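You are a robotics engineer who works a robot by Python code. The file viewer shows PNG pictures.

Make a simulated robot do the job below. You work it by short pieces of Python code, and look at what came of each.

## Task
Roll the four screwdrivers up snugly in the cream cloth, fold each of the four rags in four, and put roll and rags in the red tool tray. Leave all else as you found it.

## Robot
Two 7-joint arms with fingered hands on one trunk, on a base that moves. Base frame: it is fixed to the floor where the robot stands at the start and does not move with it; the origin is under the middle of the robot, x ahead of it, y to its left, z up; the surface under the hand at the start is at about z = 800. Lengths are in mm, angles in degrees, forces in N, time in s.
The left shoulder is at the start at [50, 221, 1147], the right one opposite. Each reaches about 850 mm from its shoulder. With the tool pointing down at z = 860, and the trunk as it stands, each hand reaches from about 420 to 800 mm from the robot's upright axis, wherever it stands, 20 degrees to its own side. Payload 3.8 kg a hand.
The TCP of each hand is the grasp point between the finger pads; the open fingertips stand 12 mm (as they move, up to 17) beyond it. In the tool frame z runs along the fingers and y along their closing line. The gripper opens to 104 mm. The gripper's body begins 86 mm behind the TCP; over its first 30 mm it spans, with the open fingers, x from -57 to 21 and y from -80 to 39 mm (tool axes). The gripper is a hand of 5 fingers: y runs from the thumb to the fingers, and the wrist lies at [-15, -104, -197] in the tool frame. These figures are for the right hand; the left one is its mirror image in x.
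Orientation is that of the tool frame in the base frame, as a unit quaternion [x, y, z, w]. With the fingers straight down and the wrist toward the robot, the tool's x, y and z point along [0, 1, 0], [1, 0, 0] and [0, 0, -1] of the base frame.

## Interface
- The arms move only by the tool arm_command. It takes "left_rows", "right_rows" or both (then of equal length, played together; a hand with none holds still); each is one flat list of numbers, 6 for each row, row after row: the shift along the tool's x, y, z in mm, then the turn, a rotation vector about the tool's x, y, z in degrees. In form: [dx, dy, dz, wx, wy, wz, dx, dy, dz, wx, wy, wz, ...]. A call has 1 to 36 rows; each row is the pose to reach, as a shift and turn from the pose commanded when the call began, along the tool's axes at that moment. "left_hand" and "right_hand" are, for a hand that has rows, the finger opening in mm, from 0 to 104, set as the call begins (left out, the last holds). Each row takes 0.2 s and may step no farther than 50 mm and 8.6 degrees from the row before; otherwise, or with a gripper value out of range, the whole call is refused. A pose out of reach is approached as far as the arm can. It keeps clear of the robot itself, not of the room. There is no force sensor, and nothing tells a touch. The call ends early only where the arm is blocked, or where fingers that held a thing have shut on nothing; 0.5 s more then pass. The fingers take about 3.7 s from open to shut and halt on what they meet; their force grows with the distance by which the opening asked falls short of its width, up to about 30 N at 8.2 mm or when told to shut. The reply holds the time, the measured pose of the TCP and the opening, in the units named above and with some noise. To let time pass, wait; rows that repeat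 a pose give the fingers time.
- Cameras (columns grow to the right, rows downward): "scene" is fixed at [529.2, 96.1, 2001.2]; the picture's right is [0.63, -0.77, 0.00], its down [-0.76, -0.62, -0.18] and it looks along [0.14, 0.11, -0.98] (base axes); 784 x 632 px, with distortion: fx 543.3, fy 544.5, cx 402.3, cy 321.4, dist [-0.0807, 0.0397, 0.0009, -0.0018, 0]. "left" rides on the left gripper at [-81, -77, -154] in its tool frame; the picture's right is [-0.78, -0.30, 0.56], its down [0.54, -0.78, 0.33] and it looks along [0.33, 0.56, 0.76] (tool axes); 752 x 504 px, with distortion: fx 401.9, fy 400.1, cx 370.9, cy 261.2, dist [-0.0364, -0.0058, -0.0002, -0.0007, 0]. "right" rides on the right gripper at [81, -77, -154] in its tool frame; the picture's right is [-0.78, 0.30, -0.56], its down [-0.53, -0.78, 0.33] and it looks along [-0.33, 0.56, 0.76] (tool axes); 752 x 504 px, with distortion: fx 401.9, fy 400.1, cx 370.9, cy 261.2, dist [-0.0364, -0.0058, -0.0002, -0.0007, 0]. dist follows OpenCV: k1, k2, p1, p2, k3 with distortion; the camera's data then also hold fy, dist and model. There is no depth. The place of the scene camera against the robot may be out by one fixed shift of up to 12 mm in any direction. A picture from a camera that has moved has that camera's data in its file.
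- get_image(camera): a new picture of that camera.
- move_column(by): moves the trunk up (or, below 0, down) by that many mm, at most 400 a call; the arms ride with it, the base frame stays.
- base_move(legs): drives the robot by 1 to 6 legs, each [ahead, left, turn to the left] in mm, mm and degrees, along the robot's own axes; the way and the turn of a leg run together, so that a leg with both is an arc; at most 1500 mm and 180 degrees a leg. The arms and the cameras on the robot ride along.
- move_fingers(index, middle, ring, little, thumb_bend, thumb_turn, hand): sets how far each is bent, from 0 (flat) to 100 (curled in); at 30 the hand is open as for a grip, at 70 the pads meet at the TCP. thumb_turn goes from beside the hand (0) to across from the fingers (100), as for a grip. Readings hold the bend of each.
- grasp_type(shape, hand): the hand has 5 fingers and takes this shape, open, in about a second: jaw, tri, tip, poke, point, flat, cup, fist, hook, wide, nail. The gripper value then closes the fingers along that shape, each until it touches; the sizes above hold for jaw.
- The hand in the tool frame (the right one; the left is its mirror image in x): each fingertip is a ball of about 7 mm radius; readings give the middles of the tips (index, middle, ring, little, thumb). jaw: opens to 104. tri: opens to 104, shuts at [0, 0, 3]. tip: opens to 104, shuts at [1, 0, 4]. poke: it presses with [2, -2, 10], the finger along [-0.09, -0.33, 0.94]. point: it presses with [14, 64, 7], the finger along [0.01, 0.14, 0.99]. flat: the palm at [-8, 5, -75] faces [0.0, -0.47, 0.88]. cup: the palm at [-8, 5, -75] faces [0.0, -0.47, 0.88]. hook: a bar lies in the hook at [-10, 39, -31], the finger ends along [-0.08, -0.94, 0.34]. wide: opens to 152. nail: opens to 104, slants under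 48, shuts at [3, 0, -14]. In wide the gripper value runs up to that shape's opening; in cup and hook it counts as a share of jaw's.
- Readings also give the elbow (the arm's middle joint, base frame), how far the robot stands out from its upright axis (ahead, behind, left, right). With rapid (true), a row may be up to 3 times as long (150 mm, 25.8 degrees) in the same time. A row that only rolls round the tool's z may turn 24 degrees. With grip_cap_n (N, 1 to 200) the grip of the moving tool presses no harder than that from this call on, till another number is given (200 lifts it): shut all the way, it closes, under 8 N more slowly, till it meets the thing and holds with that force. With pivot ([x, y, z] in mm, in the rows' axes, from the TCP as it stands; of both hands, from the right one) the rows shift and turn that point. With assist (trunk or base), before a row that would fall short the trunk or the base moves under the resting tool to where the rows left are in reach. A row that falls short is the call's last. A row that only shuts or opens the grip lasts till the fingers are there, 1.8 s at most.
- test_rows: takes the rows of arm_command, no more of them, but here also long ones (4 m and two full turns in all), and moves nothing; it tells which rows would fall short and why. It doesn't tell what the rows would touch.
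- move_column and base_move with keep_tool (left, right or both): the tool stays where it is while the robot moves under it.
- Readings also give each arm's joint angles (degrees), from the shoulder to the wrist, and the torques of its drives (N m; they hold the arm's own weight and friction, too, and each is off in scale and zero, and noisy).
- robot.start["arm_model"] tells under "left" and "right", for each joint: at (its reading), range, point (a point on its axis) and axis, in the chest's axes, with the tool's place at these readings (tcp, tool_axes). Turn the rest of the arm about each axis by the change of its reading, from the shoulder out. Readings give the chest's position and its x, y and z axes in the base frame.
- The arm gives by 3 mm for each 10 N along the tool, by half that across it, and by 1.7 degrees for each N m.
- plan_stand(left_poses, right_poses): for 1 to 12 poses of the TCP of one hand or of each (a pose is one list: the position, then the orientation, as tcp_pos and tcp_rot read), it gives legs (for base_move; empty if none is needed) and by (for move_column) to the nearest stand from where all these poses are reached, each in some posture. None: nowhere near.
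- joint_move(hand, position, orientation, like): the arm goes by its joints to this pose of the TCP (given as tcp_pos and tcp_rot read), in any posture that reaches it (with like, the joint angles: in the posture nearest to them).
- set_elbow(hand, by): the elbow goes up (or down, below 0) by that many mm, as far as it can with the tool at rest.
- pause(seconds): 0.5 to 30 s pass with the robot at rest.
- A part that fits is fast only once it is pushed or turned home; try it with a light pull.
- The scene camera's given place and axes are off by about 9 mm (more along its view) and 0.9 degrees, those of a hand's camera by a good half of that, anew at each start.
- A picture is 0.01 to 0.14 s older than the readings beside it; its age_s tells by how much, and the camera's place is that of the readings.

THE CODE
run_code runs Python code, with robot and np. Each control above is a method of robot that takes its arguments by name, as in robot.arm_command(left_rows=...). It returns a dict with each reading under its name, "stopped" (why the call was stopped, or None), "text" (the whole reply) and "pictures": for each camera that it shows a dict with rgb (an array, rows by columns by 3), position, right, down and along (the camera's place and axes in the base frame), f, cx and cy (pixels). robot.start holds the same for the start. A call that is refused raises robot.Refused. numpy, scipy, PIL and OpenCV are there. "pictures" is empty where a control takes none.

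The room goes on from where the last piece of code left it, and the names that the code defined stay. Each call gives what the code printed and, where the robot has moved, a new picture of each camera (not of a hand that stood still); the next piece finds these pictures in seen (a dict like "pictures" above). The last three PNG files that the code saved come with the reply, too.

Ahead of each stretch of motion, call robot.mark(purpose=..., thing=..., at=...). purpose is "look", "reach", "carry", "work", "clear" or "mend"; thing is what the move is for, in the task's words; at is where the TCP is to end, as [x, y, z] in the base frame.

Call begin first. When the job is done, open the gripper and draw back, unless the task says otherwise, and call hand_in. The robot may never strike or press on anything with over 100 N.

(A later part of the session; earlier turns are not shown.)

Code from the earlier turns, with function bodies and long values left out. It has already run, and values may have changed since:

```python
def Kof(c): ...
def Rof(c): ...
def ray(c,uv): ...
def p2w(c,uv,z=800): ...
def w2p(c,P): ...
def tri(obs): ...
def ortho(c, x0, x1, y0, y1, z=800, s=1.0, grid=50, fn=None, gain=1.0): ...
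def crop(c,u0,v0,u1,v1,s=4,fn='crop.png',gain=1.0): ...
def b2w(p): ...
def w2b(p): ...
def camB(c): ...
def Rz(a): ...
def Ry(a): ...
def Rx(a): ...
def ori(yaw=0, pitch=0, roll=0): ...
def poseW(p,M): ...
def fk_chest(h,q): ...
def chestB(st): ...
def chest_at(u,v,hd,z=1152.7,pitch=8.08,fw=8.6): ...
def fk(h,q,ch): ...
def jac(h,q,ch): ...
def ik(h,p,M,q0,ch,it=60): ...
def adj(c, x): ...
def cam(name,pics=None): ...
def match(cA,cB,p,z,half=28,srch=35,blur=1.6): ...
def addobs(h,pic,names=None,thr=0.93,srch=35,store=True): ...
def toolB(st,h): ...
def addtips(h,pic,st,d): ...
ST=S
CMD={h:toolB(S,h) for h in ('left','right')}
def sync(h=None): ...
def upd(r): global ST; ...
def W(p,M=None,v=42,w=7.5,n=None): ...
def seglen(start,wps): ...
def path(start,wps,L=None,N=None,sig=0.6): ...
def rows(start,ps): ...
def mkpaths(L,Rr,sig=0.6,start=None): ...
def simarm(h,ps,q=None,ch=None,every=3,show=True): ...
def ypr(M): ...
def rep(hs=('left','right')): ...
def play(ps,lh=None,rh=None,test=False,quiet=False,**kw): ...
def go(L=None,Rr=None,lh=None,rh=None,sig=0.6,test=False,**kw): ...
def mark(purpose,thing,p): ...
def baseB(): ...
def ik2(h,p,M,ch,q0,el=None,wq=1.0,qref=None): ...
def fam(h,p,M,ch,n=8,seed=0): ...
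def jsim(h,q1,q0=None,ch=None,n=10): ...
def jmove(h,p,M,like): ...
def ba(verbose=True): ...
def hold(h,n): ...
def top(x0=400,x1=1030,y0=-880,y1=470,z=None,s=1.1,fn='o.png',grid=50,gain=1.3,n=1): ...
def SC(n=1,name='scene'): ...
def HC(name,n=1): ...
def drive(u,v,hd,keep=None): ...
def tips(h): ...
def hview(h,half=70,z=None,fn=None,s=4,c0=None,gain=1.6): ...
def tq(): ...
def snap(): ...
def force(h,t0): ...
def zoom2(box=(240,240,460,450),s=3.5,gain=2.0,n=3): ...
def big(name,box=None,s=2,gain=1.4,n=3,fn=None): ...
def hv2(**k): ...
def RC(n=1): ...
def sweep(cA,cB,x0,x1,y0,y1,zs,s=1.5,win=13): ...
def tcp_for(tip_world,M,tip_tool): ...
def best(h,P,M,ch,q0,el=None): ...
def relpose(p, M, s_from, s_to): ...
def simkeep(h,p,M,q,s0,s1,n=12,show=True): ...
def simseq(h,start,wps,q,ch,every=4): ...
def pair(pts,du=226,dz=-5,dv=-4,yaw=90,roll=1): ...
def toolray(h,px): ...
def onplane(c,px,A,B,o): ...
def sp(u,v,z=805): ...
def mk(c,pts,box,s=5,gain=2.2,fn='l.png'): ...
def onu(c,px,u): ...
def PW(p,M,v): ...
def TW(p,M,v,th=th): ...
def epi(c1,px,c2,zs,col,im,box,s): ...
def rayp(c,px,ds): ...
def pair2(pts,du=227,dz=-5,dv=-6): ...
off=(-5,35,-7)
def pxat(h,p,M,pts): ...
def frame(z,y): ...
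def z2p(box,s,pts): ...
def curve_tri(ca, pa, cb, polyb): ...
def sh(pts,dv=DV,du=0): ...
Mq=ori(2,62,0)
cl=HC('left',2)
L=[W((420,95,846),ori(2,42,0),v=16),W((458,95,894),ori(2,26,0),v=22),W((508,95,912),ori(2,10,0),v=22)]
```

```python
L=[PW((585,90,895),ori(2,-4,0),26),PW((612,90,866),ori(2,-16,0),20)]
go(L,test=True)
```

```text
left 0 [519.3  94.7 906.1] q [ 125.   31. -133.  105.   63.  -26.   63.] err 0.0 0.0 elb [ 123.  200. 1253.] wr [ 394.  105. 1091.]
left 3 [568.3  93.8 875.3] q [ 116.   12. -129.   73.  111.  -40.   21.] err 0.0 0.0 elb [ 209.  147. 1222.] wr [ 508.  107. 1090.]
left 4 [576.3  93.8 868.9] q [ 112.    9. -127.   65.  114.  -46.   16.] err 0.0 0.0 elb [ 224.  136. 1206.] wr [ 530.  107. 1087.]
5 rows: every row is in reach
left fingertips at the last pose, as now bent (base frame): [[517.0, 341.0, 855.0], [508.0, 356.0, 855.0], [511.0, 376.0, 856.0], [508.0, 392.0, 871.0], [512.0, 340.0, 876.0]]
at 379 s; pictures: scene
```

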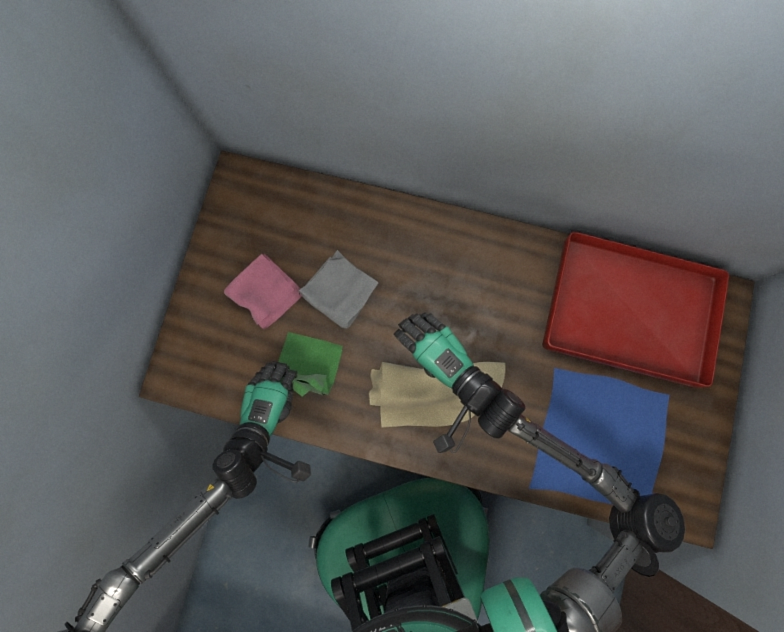

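```python
mark('work','green rag',tcp_for((610,90,856),ori(2,-16,0),off))
L=[PW((582,90,892),ori(2,-4,0),24),PW((610,90,858),ori(2,-16,0),20)]
go(L)
top(440,720,-40,240,s=3.5,fn='o.png'); big('right',box=(0,100,376,504),s=2.2,gain=1.8,fn='r.png'); big('left',s=1.3,gain=1.8,fn='l.png')
```

```text
left p [574.2  92.6 861.2] dev [-0.1 -1.1  0.3] ypr [  2.  -16.3  -0.2] w 7.0 elb [ 219.  148. 1184.] q [ 108.   12. -120.   66.  105.  -50.   18.]
t 380.1 base [  86.8 -252.4] 35.2 chest [  95.6 -249.  1153.6] stopped None
at 380 s; pictures: scene, left, o.png, r.png, l.png
```

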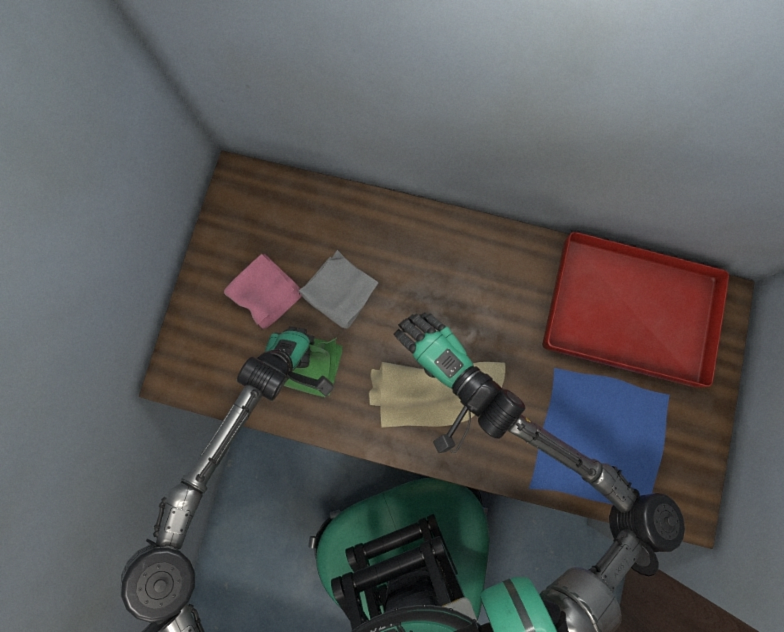

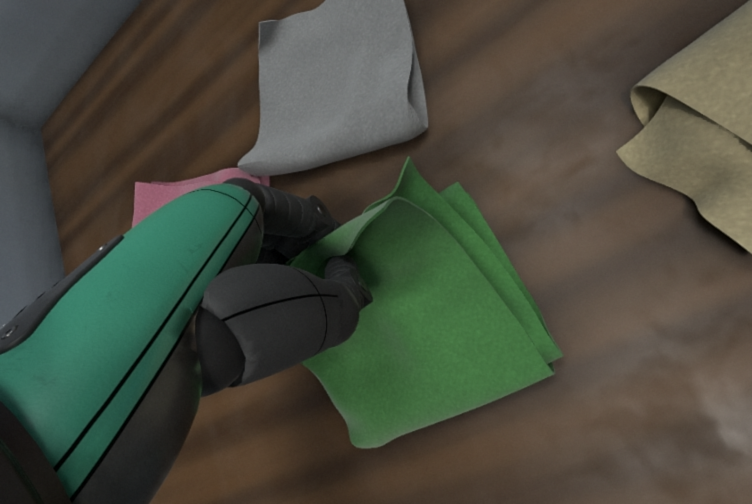

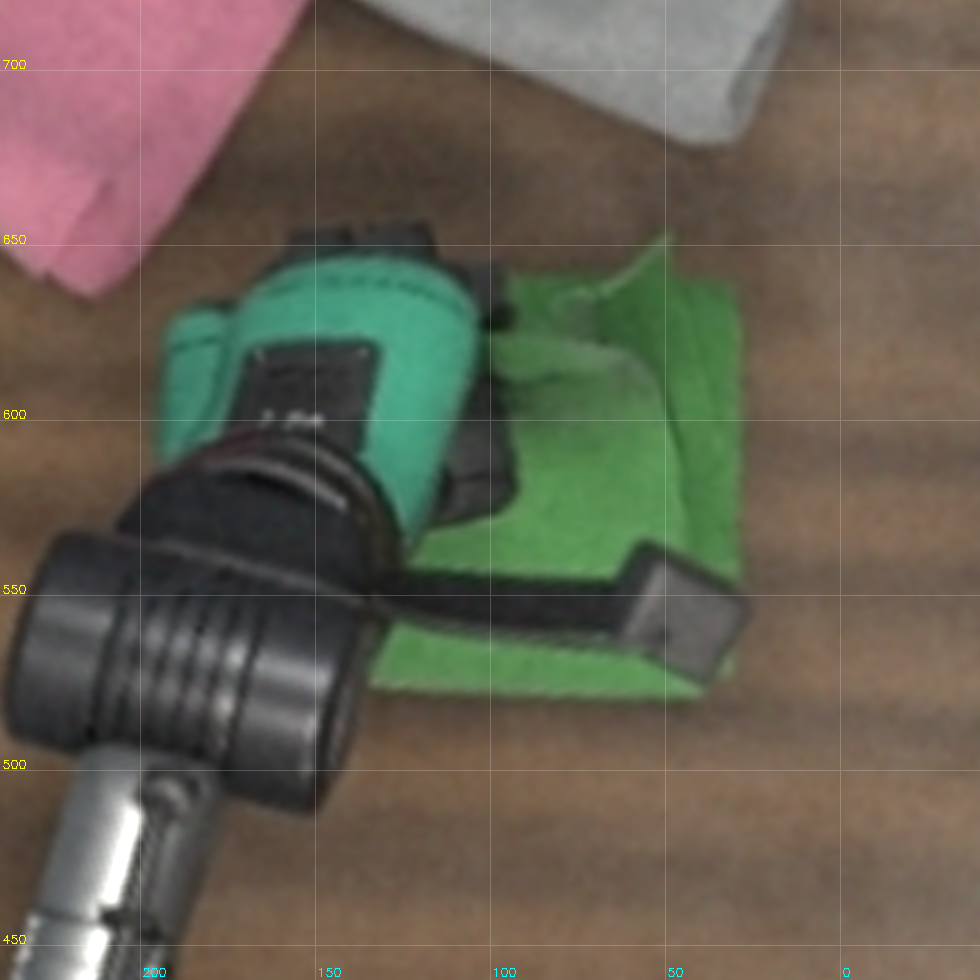

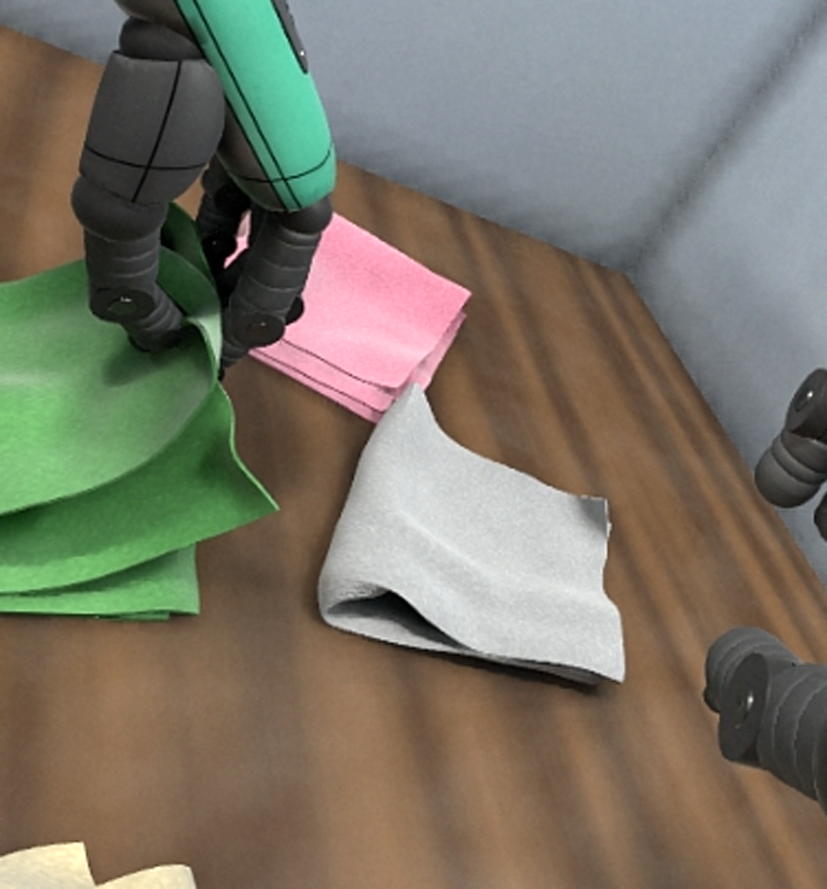

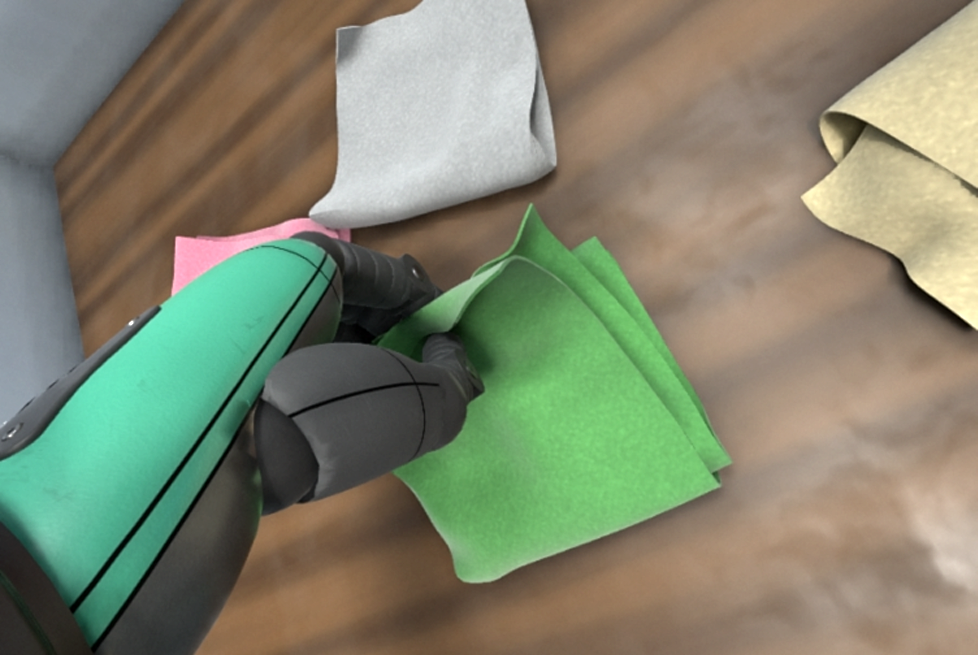

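```python
L=[PW((606,88,837),ori(2,-16,0),10)]
go(L,quiet=True)
mark('clear','green rag',CMD['left'][0]+[22,0,10])
p,M=CMD['left']
go([W(p+[2,0,1],M,n=3),W(p+[22,0,10],M,n=3)],lh=70,sig=0)
print(tips('left'))
top(440,720,-40,240,s=3.5,fn='o.png'); big('right',box=(0,100,376,504),s=2.2,gain=1.8,fn='r.png')
```

```text
left p [592.9  90.5 850.5] dev [ 0.6 -1.3  0.6] ypr [  2.  -16.2  -0.1] w 70.2 elb [ 231.  137. 1158.] q [ 102.    9. -114.   58.  101.  -52.   16.]
t 383.5 base [  86.8 -252.4] 35.2 chest [  95.8 -249.1 1153.6] stopped None
[[633.   85.3 834.8]
 [632.  103.1 835.4]
 [631.8 119.9 838.6]
 [636.7 134.9 850.9]
 [549.4  90.  860.1]]
at 384 s; pictures: scene, left, o.png, r.png
```

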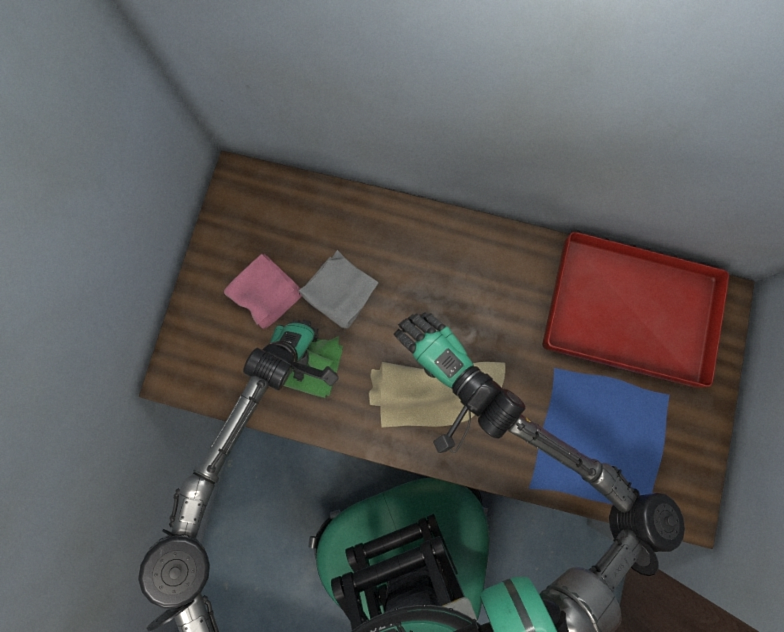

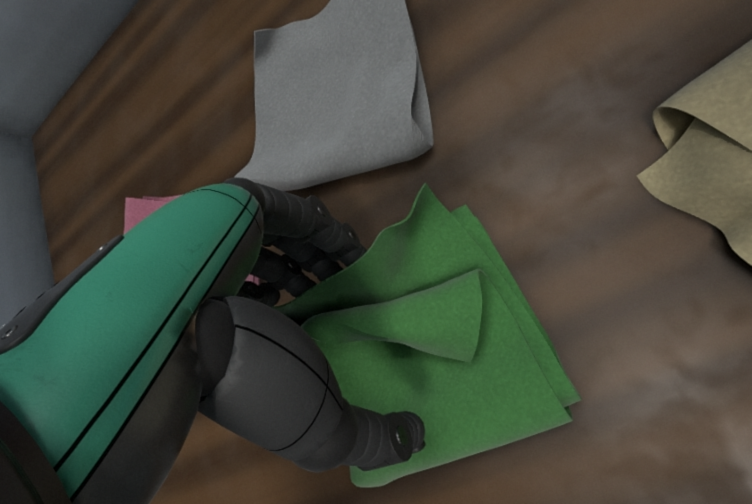

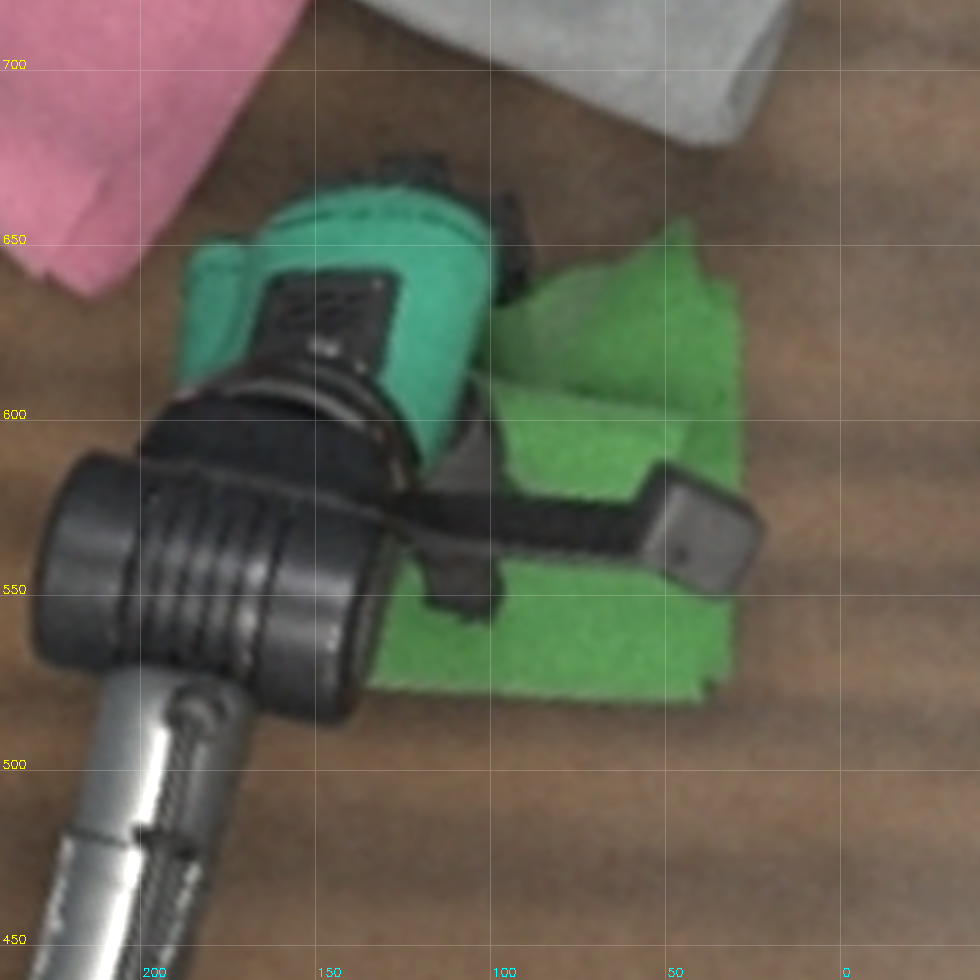

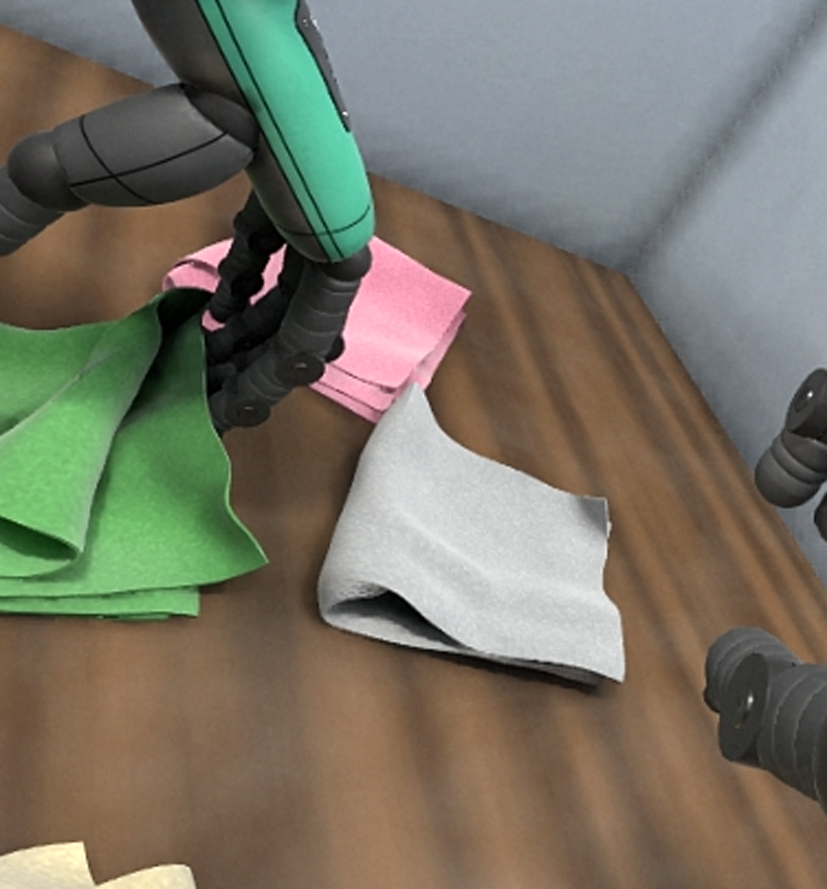

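```python
cl=HC('left',2); cr=HC('right',2); cs=HC('scene',2)
mk(cl,[],(260,160,600,500),s=3,gain=2.2,fn='l.png'); mk(cr,[],(0,200,200,420),s=4.5,gain=2.2,fn='r.png')
A,e=tri([(cl,np.array([480,270.])),(cr,np.array([37,353.]))]); print('fold right',A,e)
for z in (820,825,830,835,840): print(z,p2w(cl,np.array([[472,361],[430,351],[395,342],[350,341],[305,326]],float),z).round().tolist())
```

```text
fold right [600.6  40.1 801.6] [array([1.3, 3.4]), array([3.3, 0.3])]
820 [[563.0, 62.0, 820.0], [576.0, 79.0, 820.0], [588.0, 94.0, 820.0], [600.0, 119.0, 820.0], [621.0, 142.0, 820.0]]
825 [[563.0, 61.0, 825.0], [576.0, 77.0, 825.0], [588.0, 92.0, 825.0], [600.0, 116.0, 825.0], [620.0, 139.0, 825.0]]
830 [[563.0, 60.0, 830.0], [575.0, 76.0, 830.0], [587.0, 90.0, 830.0], [599.0, 113.0, 830.0], [619.0, 135.0, 830.0]]
835 [[563.0, 58.0, 835.0], [575.0, 74.0, 835.0], [586.0, 88.0, 835.0], [598.0, 110.0, 835.0], [617.0, 132.0, 835.0]]
840 [[563.0, 57.0, 840.0], [575.0, 72.0, 840.0], [586.0, 86.0, 840.0], [597.0, 108.0, 840.0], [616.0, 129.0, 840.0]]
at 384 s; pictures: l.png, r.png
```

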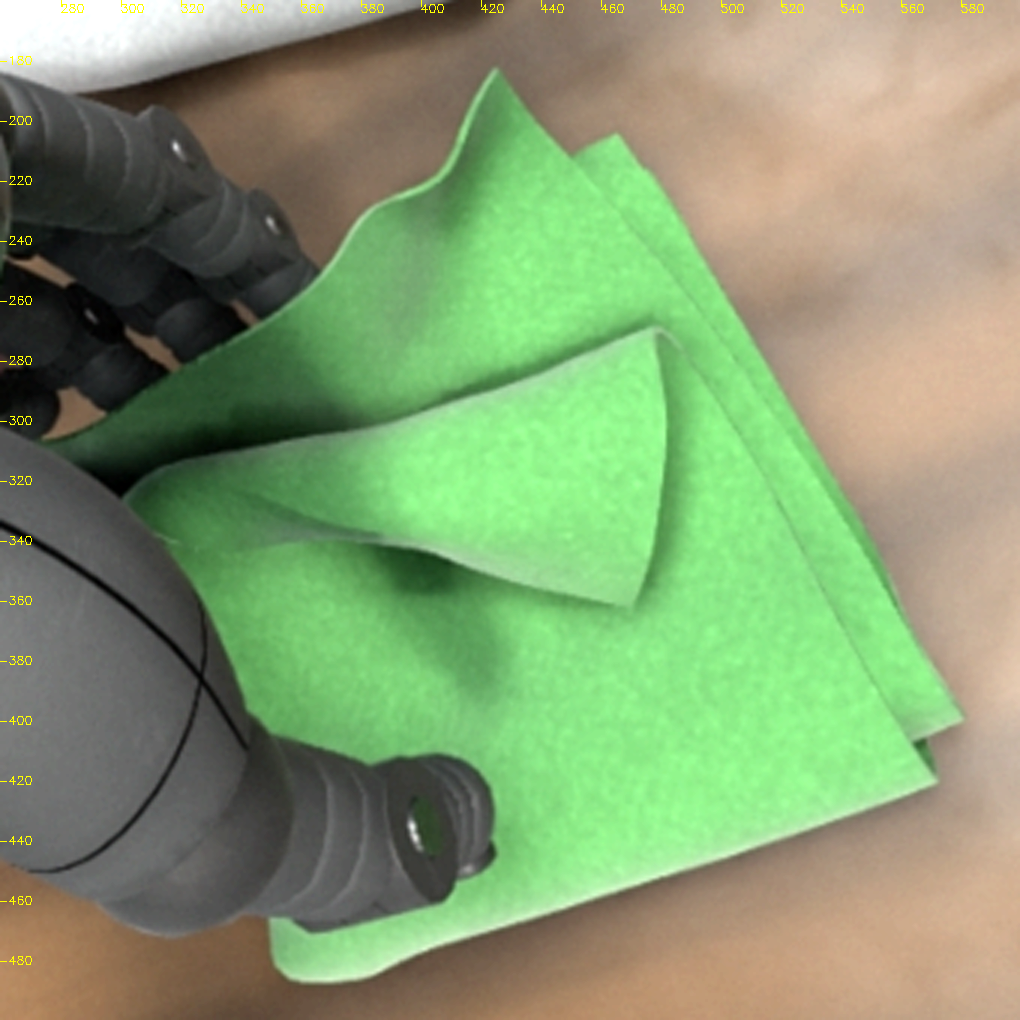

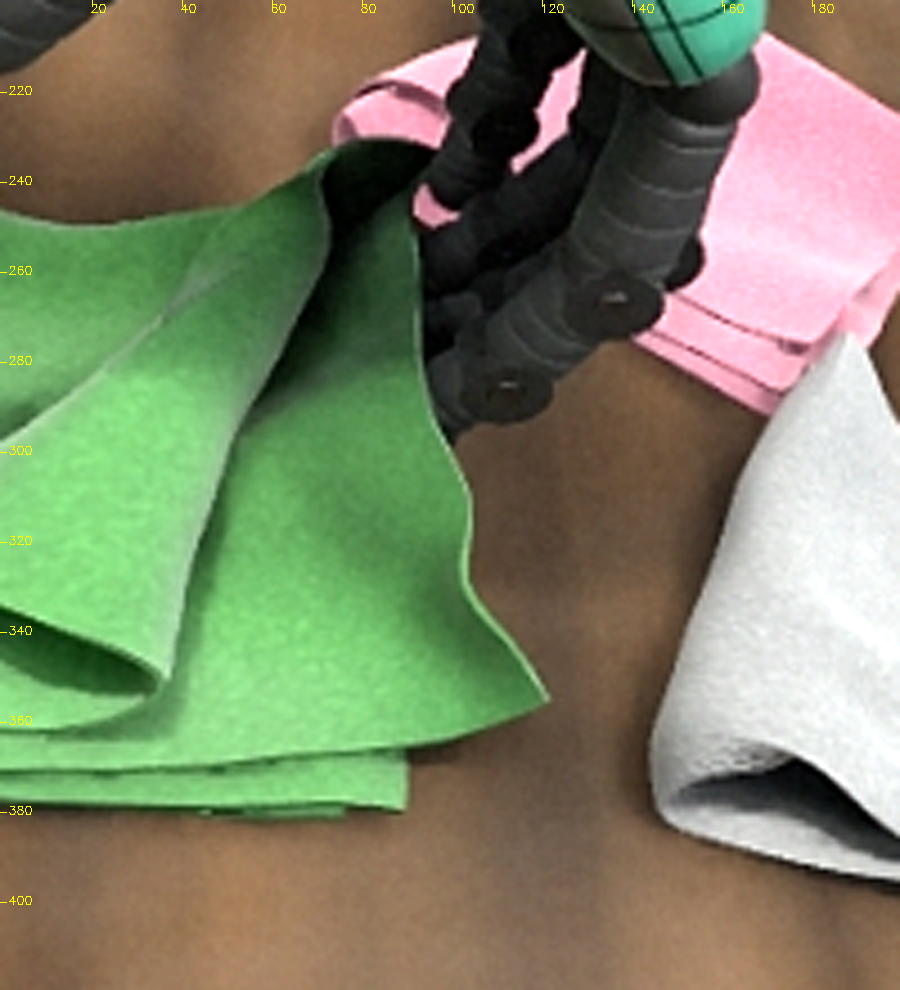

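```python
thl=np.array(ST['left_fingertips'])[4]; print(thl)
mark('mend','green rag corner',tcp_for((652,64,832),ori(2,15,0),thl))
L=[TW((552,76,838),ori(2,4,0),22,thl),TW((568,70,828),ori(2,12,0),14,thl),TW((625,66,826),ori(2,15,0),20,thl),TW((652,64,832),ori(2,15,0),20,thl),TW((655,60,885),ori(2,18,0),28,thl)]
ps=mkpaths(L,None); txt=robot.test_rows(left_rows=rows(CMD['left'],ps['left']))['text']; print(txt[:150])
if 'every row' in txt:
    go(L)
    top(440,720,-40,240,s=3.5,fn='o.png'); big('right',box=(0,100,376,504),s=2.2,gain=1.8,fn='r.png')
```

```text
[  1.  -44.4   2.9]
every row is in reach
left fingertips at the last pose, as now bent (base frame): [[644.0, 364.0, 911.0], [636.0, 379.0, 911.0], [628.0, 394.0, 915.0]
left p [697.2  59.4 902.2] dev [ 0.9 -1.1  0.7] ypr [ 1.9 17.9 -0.1] w 70.5 elb [ 231.  136. 1161.] q [ 103.    8. -115.   65.   61.  -23.   53.]
t 386.5 base [  86.8 -252.4] 35.2 chest [  95.5 -249.1 1153.5] stopped None
at 387 s; pictures: scene, left, o.png, r.png
```

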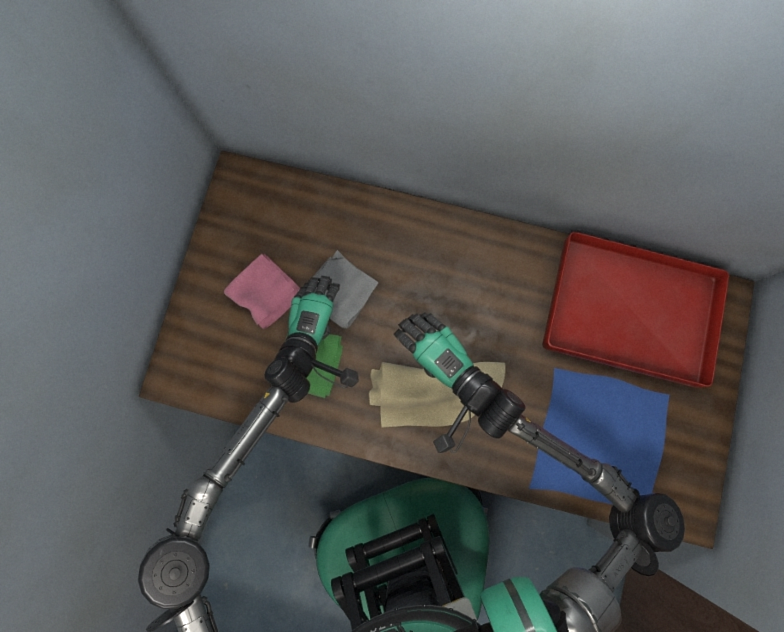

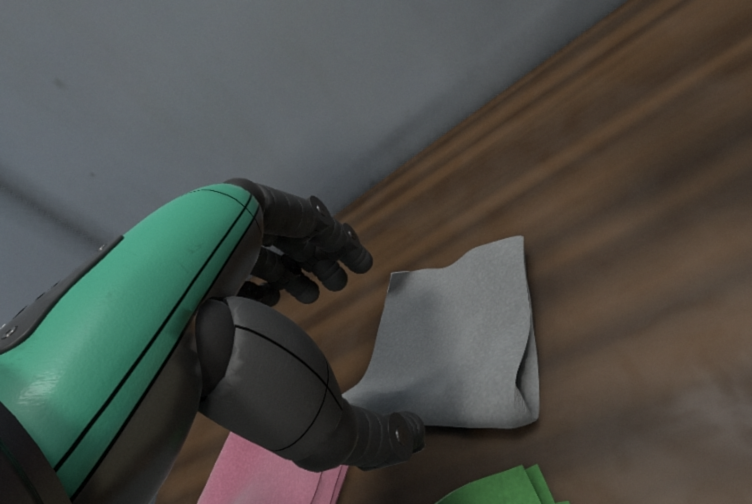

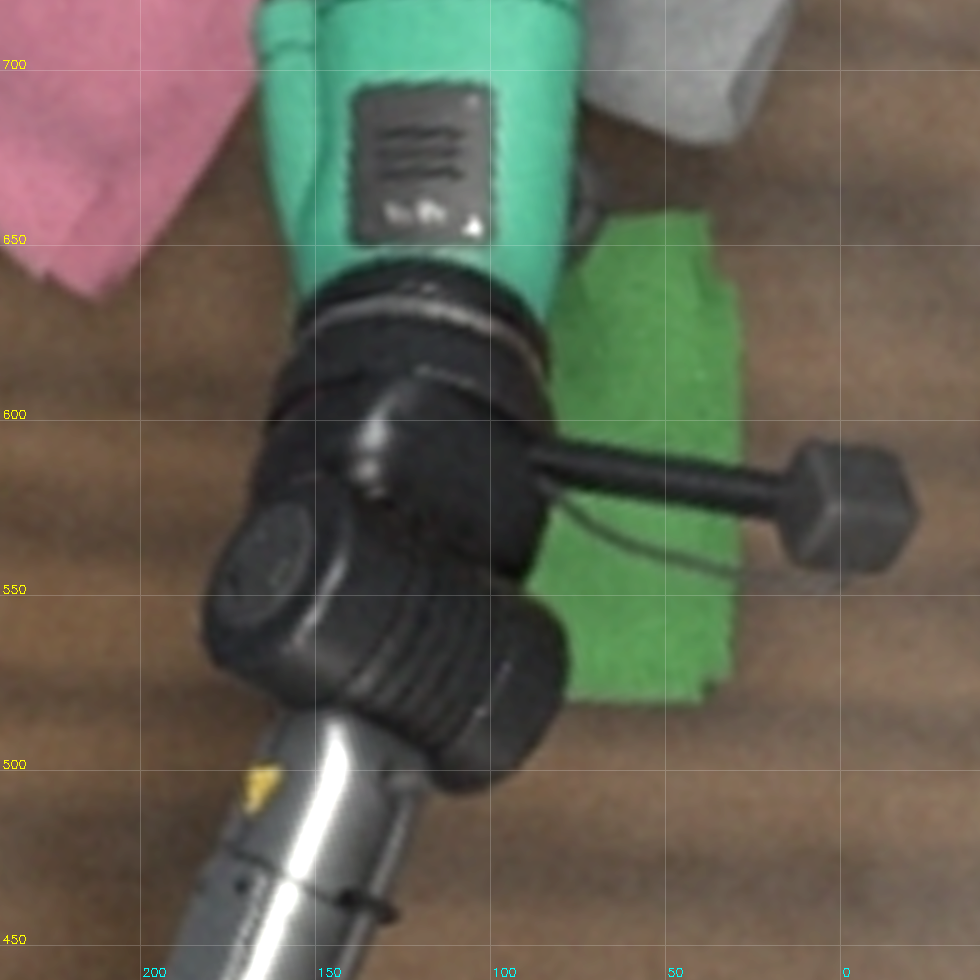

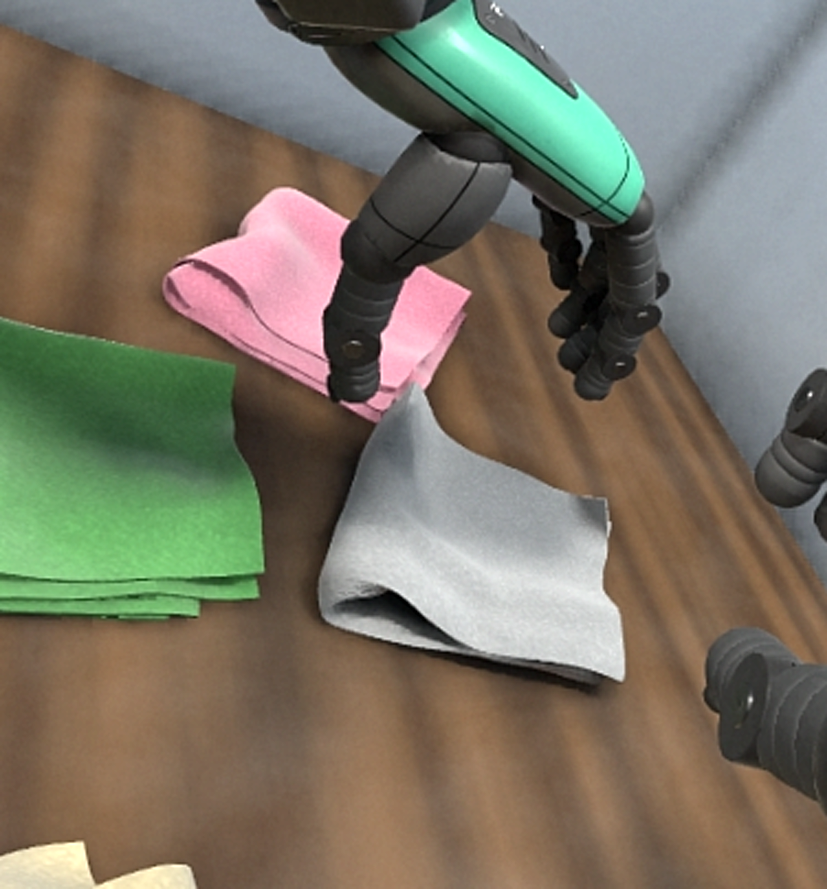

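```python
print({k:ST[k] for k in ST if 'stand' in k or 'out' in k})
top(380,1020,-870,-280,s=1.7,fn='o.png',n=2)
```

```text
{'stands out': [750.0, 350.0, 360.0, 560.0], "left joints allow a turn about the tool's z of": [0.0, -80.0], "right joints allow a turn about the tool's z of": [120.0, -10.0]}
at 387 s; pictures: o.png
```

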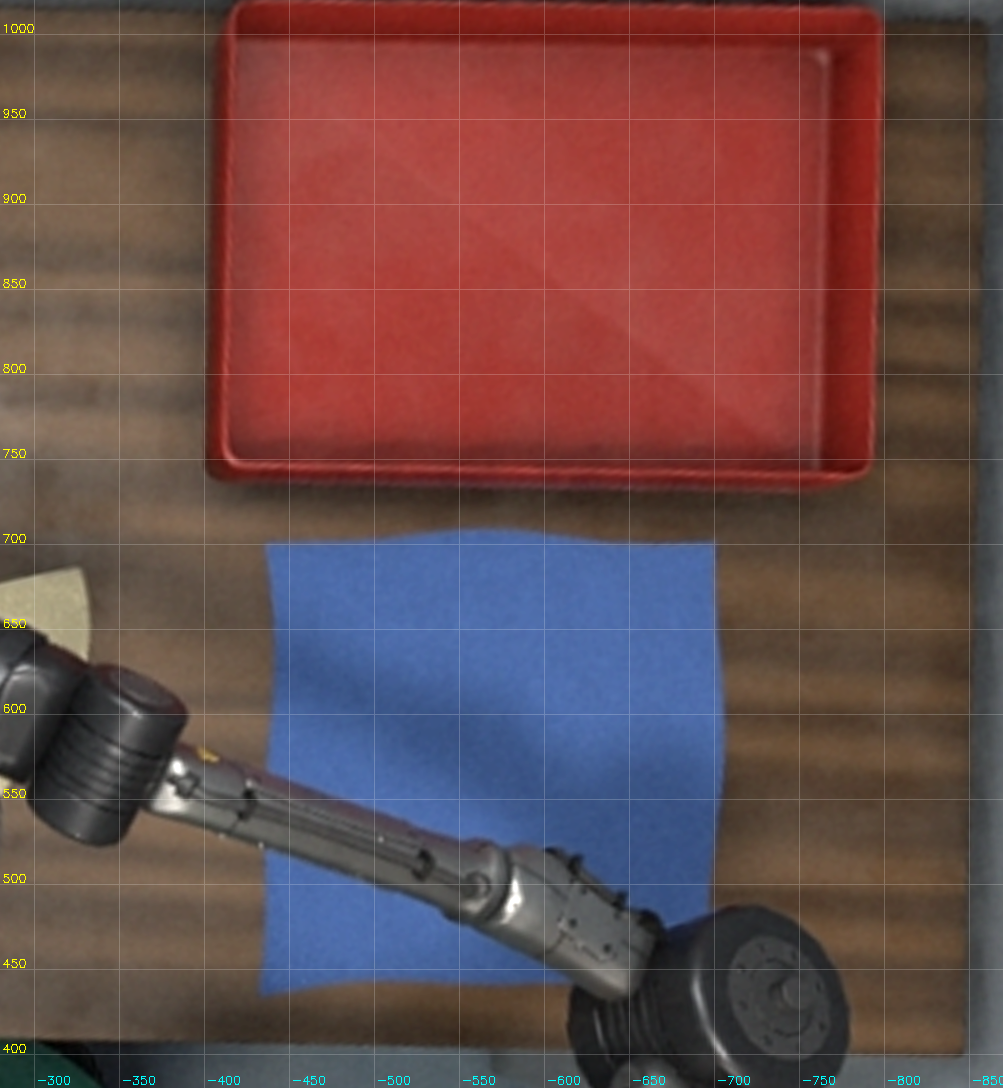

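```python
def pairM(pts,du=227):
    # mirrored: right near, left far. pts: (u,v,z,yaw_near,pitch_near,yaw_far,pitch_far,speed); u,v,z of the near pinch in the left/scene frame
    Rr=[W((u-3,v-6,z-5.5),ori(-yn,pn,5),v=s) for u,v,z,yn,pn,yf,pf,s in pts]; L=[W((u+du,v,z),ori(-yf,pf,-6),v=s) for u,v,z,yn,pn,yf,pf,s in pts]
    return L,Rr
def plan_blue(S1,every=5):
    S0=baseB(); ch=chest_at(*S1)
    st={h:relpose(*CMD[h],S0,S1) for h in ('left','right')}
    print('after drive',{h:(st[h][0],ypr(st[h][1])) for h in st})
    L=[W((520,-470,880),ori(-22,35,0)),W((505,-465,825),ori(-22,35,0)),W((445,-425,825),ori(-22,35,0)),W((372,-408,830),ori(-22,50,0)),W((375,-408,795),ori(-22,55,0)),W((400,-412,800),ori(-22,55,0)),
       W((450,-412,930),ori(-22,42,0)),W((530,-405,1040),ori(-40,40,0)),W((600,-410,1092),ori(-70,36,-5)),W((632,-425,1092),ori(-85,35,-8))]
    Rr=[W((520,-680,880),ori(-8,35,0)),W((505,-675,820),ori(-8,35,0)),W((445,-635,820),ori(-8,35,0)),W((368,-648,825),ori(-8,50,0)),W((372,-648,790),ori(-8,55,0)),W((397,-648,795),ori(-8,55,0)),
       W((445,-645,925),ori(-12,45,0)),W((440,-615,1035),ori(-25,48,0)),W((410,-530,1087),ori(-48,50,5)),W((402,-431,1087),ori(-60,50,8))]
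    l2,r2=pairM([(405,-440,1058,60,48,85,32,20),(405,-490,1036,66,42,85,28,25),(405,-570,994,74,33,83,25,30),(405,-647,940,80,26,80,25,30),(405,-653,905,82,26,80,27,20),(407,-617,914,84,28,84,28,25),(410,-560,895,85,32,87,32,28),(411,-520,822,84,41,86,41,22)])
    for h,w in (('left',L+l2),('right',Rr+r2)):
        simseq(h,st[h],w,np.array(ST[h+'_joint angles']),ch,every=every)
plan_blue((20,-230,-35),every=4)
```

```text
after drive {'left': (array([ 525.1, -695.2,  901.5]), array([-68.,  18.,   0.])), 'right': (array([ 352.5, -719.2,  985. ]), array([-12.,  36.,  -0.]))}
left 0 [ 524.6 -675.7  899.6] q [ 103.   13. -114.   73.   46.  -28.   69.] err 0.0 0.0 elb [ 446. -212. 1160.] wr [ 465. -522. 1051.]
left 4 [ 521.6 -540.7  886.7] q [  96.   30. -111.  107.   10.  -72.  104.] err 0.0 0.0 elb [ 474. -129. 1127.] wr [ 377. -419. 1007.]
left 8 [ 483.9 -450.8  827.2] q [  86.   31. -118.  116.   -3.  -97.  119.] err 0.0 0.0 elb [ 468. -119. 1078.] wr [ 305. -363.  929.]
left 12 [ 383.3 -409.4  807.5] q [  47.   30. -105.  114.  -55. -110.  103.] err 0.0 0.0 elb [387. -70. 934.] wr [ 184. -313.  841.]
left 16 [ 453.  -411.4  930. ] q [  59.   44.  -87.  136.  -27. -103.   89.] err 0.0 0.0 elb [ 438.  -33. 1003.] wr [ 266. -314. 1004.]
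left 20 [ 541.8 -406.  1048.3] q [ 74.  72. -68. 137.  15. -56.  75.] err 0.0 0.0 elb [ 432.   80. 1110.] wr [ 410. -248. 1135.]
left 24 [ 603.7 -412.5 1090.5] q [ 90.  73. -74. 108. 104. -26. -10.] err 0.0 0.0 elb [ 433.   81. 1140.] wr [ 573. -213. 1187.]
left 28 [ 632.  -445.6 1058.2] q [ 87.  58. -71.  85. 128. -42. -42.] err 0.0 0.0 elb [ 464.   14. 1122.] wr [ 651. -252. 1169.]
left 32 [ 632.  -541.  1009.2] q [ 90.  40. -78.  70. 119. -39. -36.] err 0.0 0.0 elb [ 478.  -77. 1119.] wr [ 648. -359. 1138.]
left 36 [ 632. -638.  944.] q [ 87.  18. -79.  45. 118. -34. -41.] err 0.1 0.0 elb [ 454. -185. 1096.] wr [ 637. -457. 1076.]
left 40 [ 634.7 -604.5  908.8] q [ 78.  24. -71.  49. 124. -36. -56.] err 0.0 0.0 elb [ 456. -154. 1062.] wr [ 652. -416. 1028.]
left 44 [ 637.6 -535.8  850.8] q [ 62.  32. -57.  55. 135. -39. -79.] err 0.0 0.0 elb [ 442.  -95. 1005.] wr [ 660. -333.  942.]
left 46 [ 638. -520.  822.] q [ 56.  30. -51.  52. 139. -42. -90.] err 0.0 0.0 elb [429. -91. 984.] wr [ 659. -312.  900.]
right 0 [ 372.2 -714.6  972.6] q [ 24.  58. -19. 122.  39. -36.  24.] err 0.0 0.0 elb [-147. -677.  996.] wr [ 173. -689. 1071.]
right 4 [ 503.9 -683.1  884.8] q [ 40.  32. -37.  94.  30. -30.  14.] err 0.2 0.0 elb [ -20. -642.  941.] wr [ 305. -669.  986.]
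right 8 [ 426.5 -640.2  821.3] q [ 16.  35. -29. 107.  16. -20.  18.] err 0.0 0.0 elb [-107. -599.  905.] wr [ 221. -627.  909.]
right 12 [ 411.5 -647.1  835.3] q [  7.  31. -22. 106.  11.  -3.  17.] err 0.1 0.0 elb [-131. -565.  890.] wr [ 192. -627.  875.]
right 16 [ 441.8 -626.   993.5] q [ 19.  17. -21. 125.  -1. -47.  21.] err 0.0 0.0 elb [ -43. -547.  876.] wr [ 234. -566. 1052.]
right 20 [ 409.6 -514.3 1085. ] q [ 20. -11. -46. 130. -60. -76.  33.] err 0.0 0.0 elb [  41. -421.  875.] wr [ 243. -372. 1130.]
right 24 [ 402.  -451.  1053.2] q [ 18. -18. -58. 117. -81. -88.  45.] err 0.0 0.0 elb [  49. -381.  884.] wr [ 268. -280. 1108.]
right 28 [ 402.  -546.2 1004.1] q [ 18. -19. -42. 115. -74. -88.  46.] err 0.0 0.0 elb [  56. -385.  886.] wr [ 306. -368. 1099.]
right 32 [ 402.  -643.7  938.8] q [ 22. -19. -24. 108. -65. -85.  48.] err 0.0 0.0 elb [  67. -405.  889.] wr [ 337. -471. 1066.]
right 36 [ 404.6 -610.8  903.3] q [ 18. -20. -29. 101. -73. -87.  60.] err 0.0 0.0 elb [  57. -389.  886.] wr [ 354. -429. 1024.]
right 40 [ 407.6 -541.8  845.4] q [ 13. -18. -40.  90. -85. -89.  78.] err 0.0 0.0 elb [  33. -375.  879.] wr [ 356. -344.  937.]
right 42 [ 408.  -526.   816.5] q [ 13. -18. -43.  83. -88. -90.  85.] err 0.0 0.0 elb [  30. -376.  878.] wr [ 354. -324.  895.]
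at 387 s; pictures: none, as the robot has not moved
```

```python
def test_from(S1,Lw,Rw):
    S0=baseB(); st={h:relpose(*CMD[h],S0,S1) for h in ('left','right')}
    a={}
    if Lw: a['left_rows']=rows(st['left'],[(w['p'],w['M']) for w in Lw])
    if Rw: a['right_rows']=rows(st['right'],[(w['p'],w['M']) for w in Rw])
    print(robot.test_rows(**a)['text'].split('\n')[0])
Lb=[W((520,-470,880),ori(-28,35,0)),W((505,-465,825),ori(-28,35,0)),W((445,-425,825),ori(-28,35,0)),W((372,-400,830),ori(-28,50,0)),W((375,-400,795),ori(-28,55,0)),W((400,-412,800),ori(-28,55,0)),
       W((450,-412,930),ori(-28,42,0)),W((530,-405,1040),ori(-40,40,0)),W((600,-410,1092),ori(-70,36,-5)),W((632,-425,1092),ori(-85,35,-8))]
Rb=[W((520,-680,880),ori(-8,35,0)),W((505,-675,820),ori(-8,35,0)),W((445,-635,820),ori(-8,35,0)),W((368,-648,825),ori(-8,50,0)),W((372,-648,790),ori(-8,55,0)),W((397,-648,795),ori(-8,55,0)),
       W((445,-645,925),ori(-12,45,0)),W((440,-615,1035),ori(-25,48,0)),W((410,-530,1087),ori(-48,50,5)),W((402,-431,1087),ori(-60,50,8))]
l2,r2=pairM([(405,-440,1058,60,48,85,32,20),(405,-490,1036,66,42,85,28,25),(405,-570,994,74,33,83,25,30),(405,-647,940,80,26,80,25,30),(405,-653,905,82,26,80,27,20),(407,-617,914,84,28,84,28,25),(410,-560,895,85,32,87,32,28),(411,-520,822,84,41,86,41,22)])
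for S1 in [(20,-230,-35),(40,-230,-35),(20,-260,-30)]: test_from(S1,Lb+l2,Rb+r2)
```

```text
every row is in reach
left hand would fall short: row 8 (row 8: joint 4 at its end (1 is at the shoulder); short by 78.0 mm and 7.0 degrees; another posture of the arm reaches the last pose; with assist the robot looks for a place from which the rows are in reach)
every row is in reach
at 387 s; pictures: scene
```

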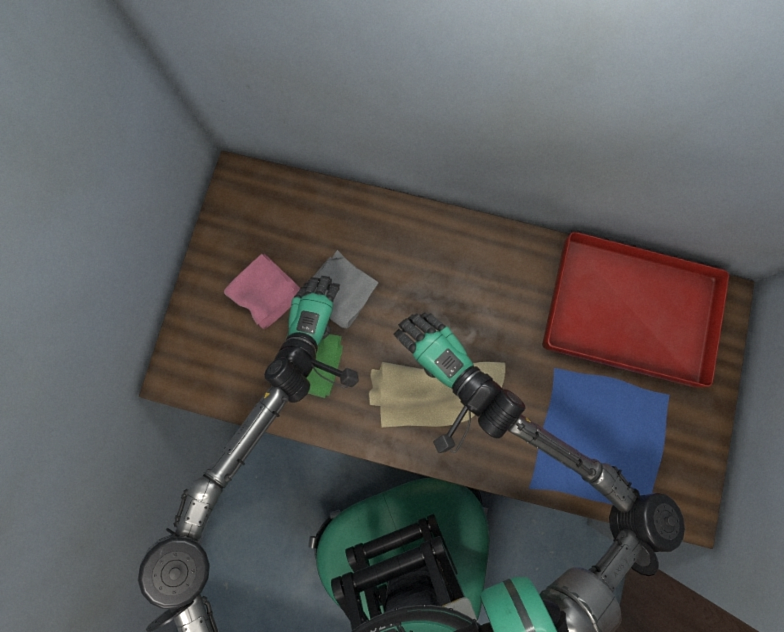

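```python
mark('reach','blue rag',relpose(*CMD['left'],baseB(),(20,-245,-33))[0])
drive(20,-245,-33)
top(380,1020,-870,380,s=1.0,fn='o.png',n=2)
```

```text
leg [-70.5  12.2] -68.02527123181017
left p [ 541.6 -690.5  902. ] dev [0. 0. 0.] ypr [-66.   17.9  -0.1] w 70.5 elb [ 438. -229. 1161.] q [ 103.    9. -115.   65.   61.  -23.   53.]
right p [ 369.7 -720.4  985.2] dev [0. 0. 0.] ypr [-9.8 36.2  0. ] w 25.5 elb [-153. -701. 1015.] q [ 18.  63. -12. 125.  41. -34.  26.]
t 390.0 base [  19.2 -242.4] -32.7 chest [  29.2 -249.6 1153.7] stopped None
at 390 s; pictures: scene, right, left, o.png
```

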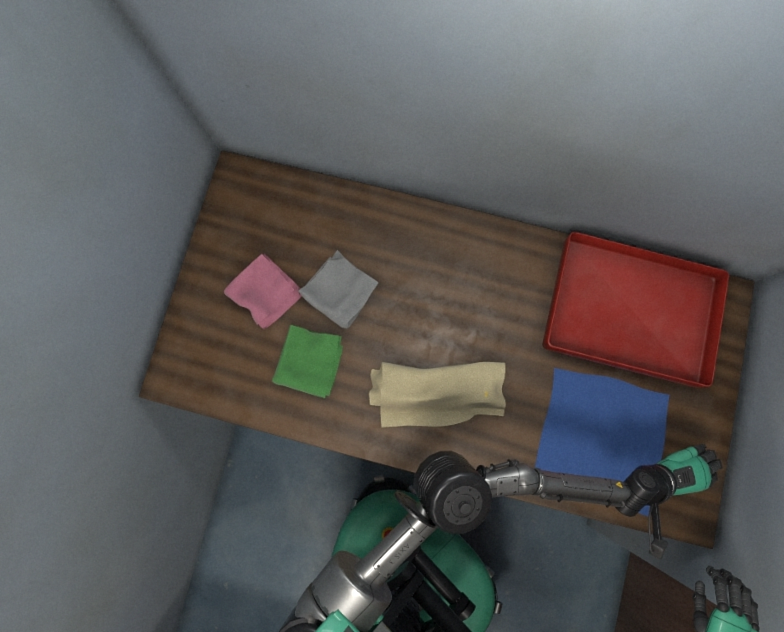

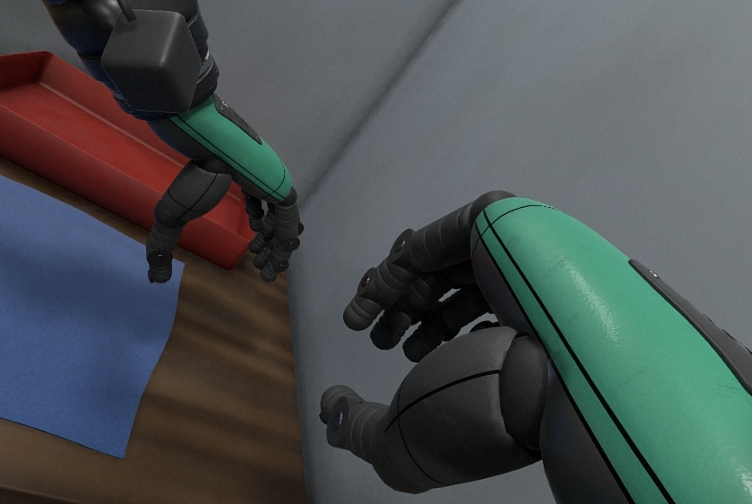

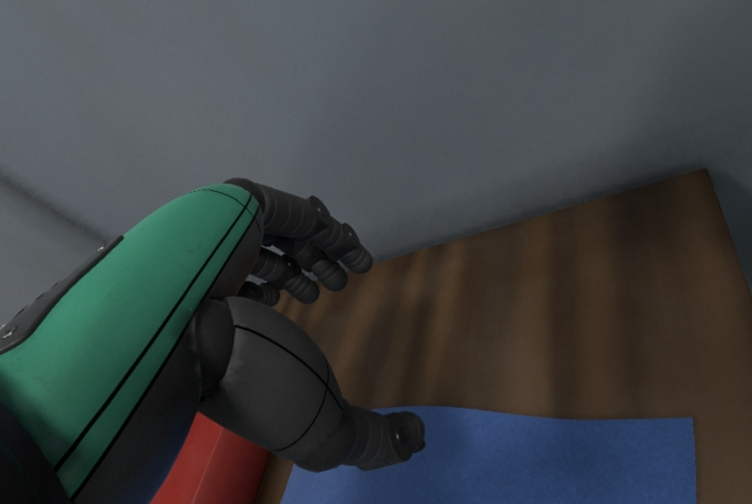

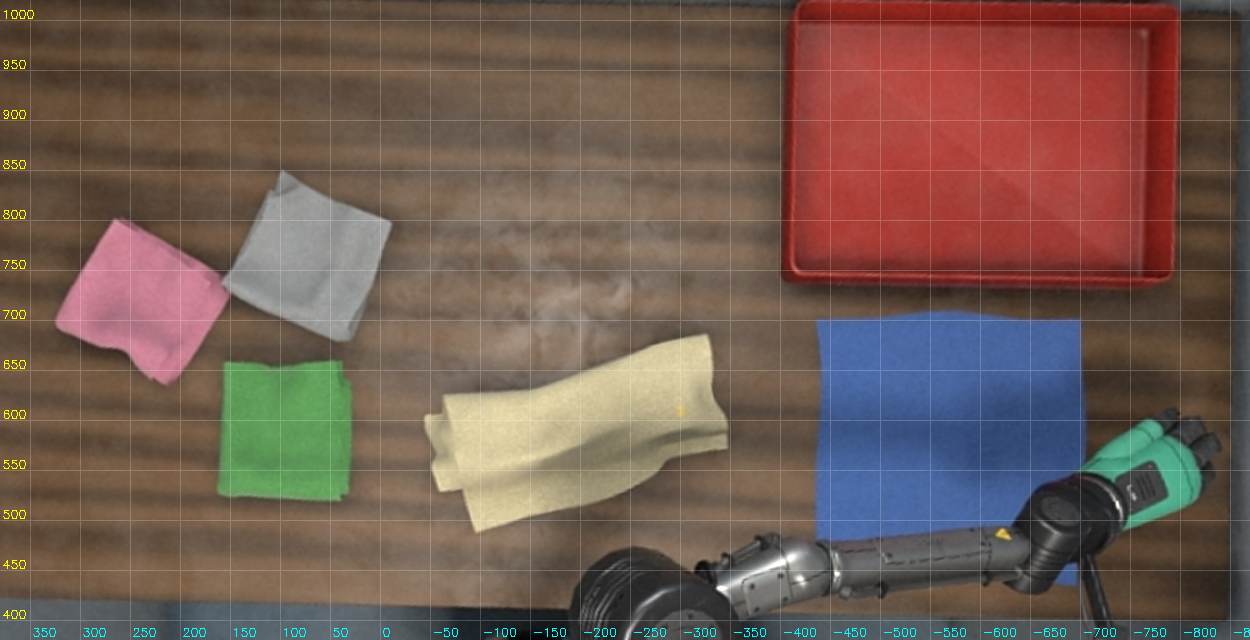

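```python
cl=HC('left',2); cr=HC('right',2); cs=HC('scene',2)
for z in (796,801): print('right',z,p2w(cr,np.array([[184.5,263.5],[123,458],[0,419],[0,473],[225,503]],float),z).round(1).tolist())
print('left',p2w(cl,np.array([[692.5,417.5],[707,168],[751,290]],float),801.5).round(1).tolist())
mk(cr,[],(0,380,260,504),s=4,gain=2.2,fn='r.png')
top(380,480,-870,-600,s=4,fn='o.png',n=2)
```

```text
right 796 [[687.0, -684.9, 796.0], [430.6, -682.8, 796.0], [436.1, -608.3, 796.0], [404.2, -622.1, 796.0], [413.6, -758.4, 796.0]]
right 801 [[678.8, -683.7, 801.0], [427.1, -681.7, 801.0], [432.5, -608.6, 801.0], [401.2, -622.1, 801.0], [410.5, -755.8, 801.0]]
left [[434.5, -684.6, 801.5], [398.6, -830.5, 801.5], [399.6, -744.2, 801.5]]
at 390 s; pictures: r.png, o.png
```

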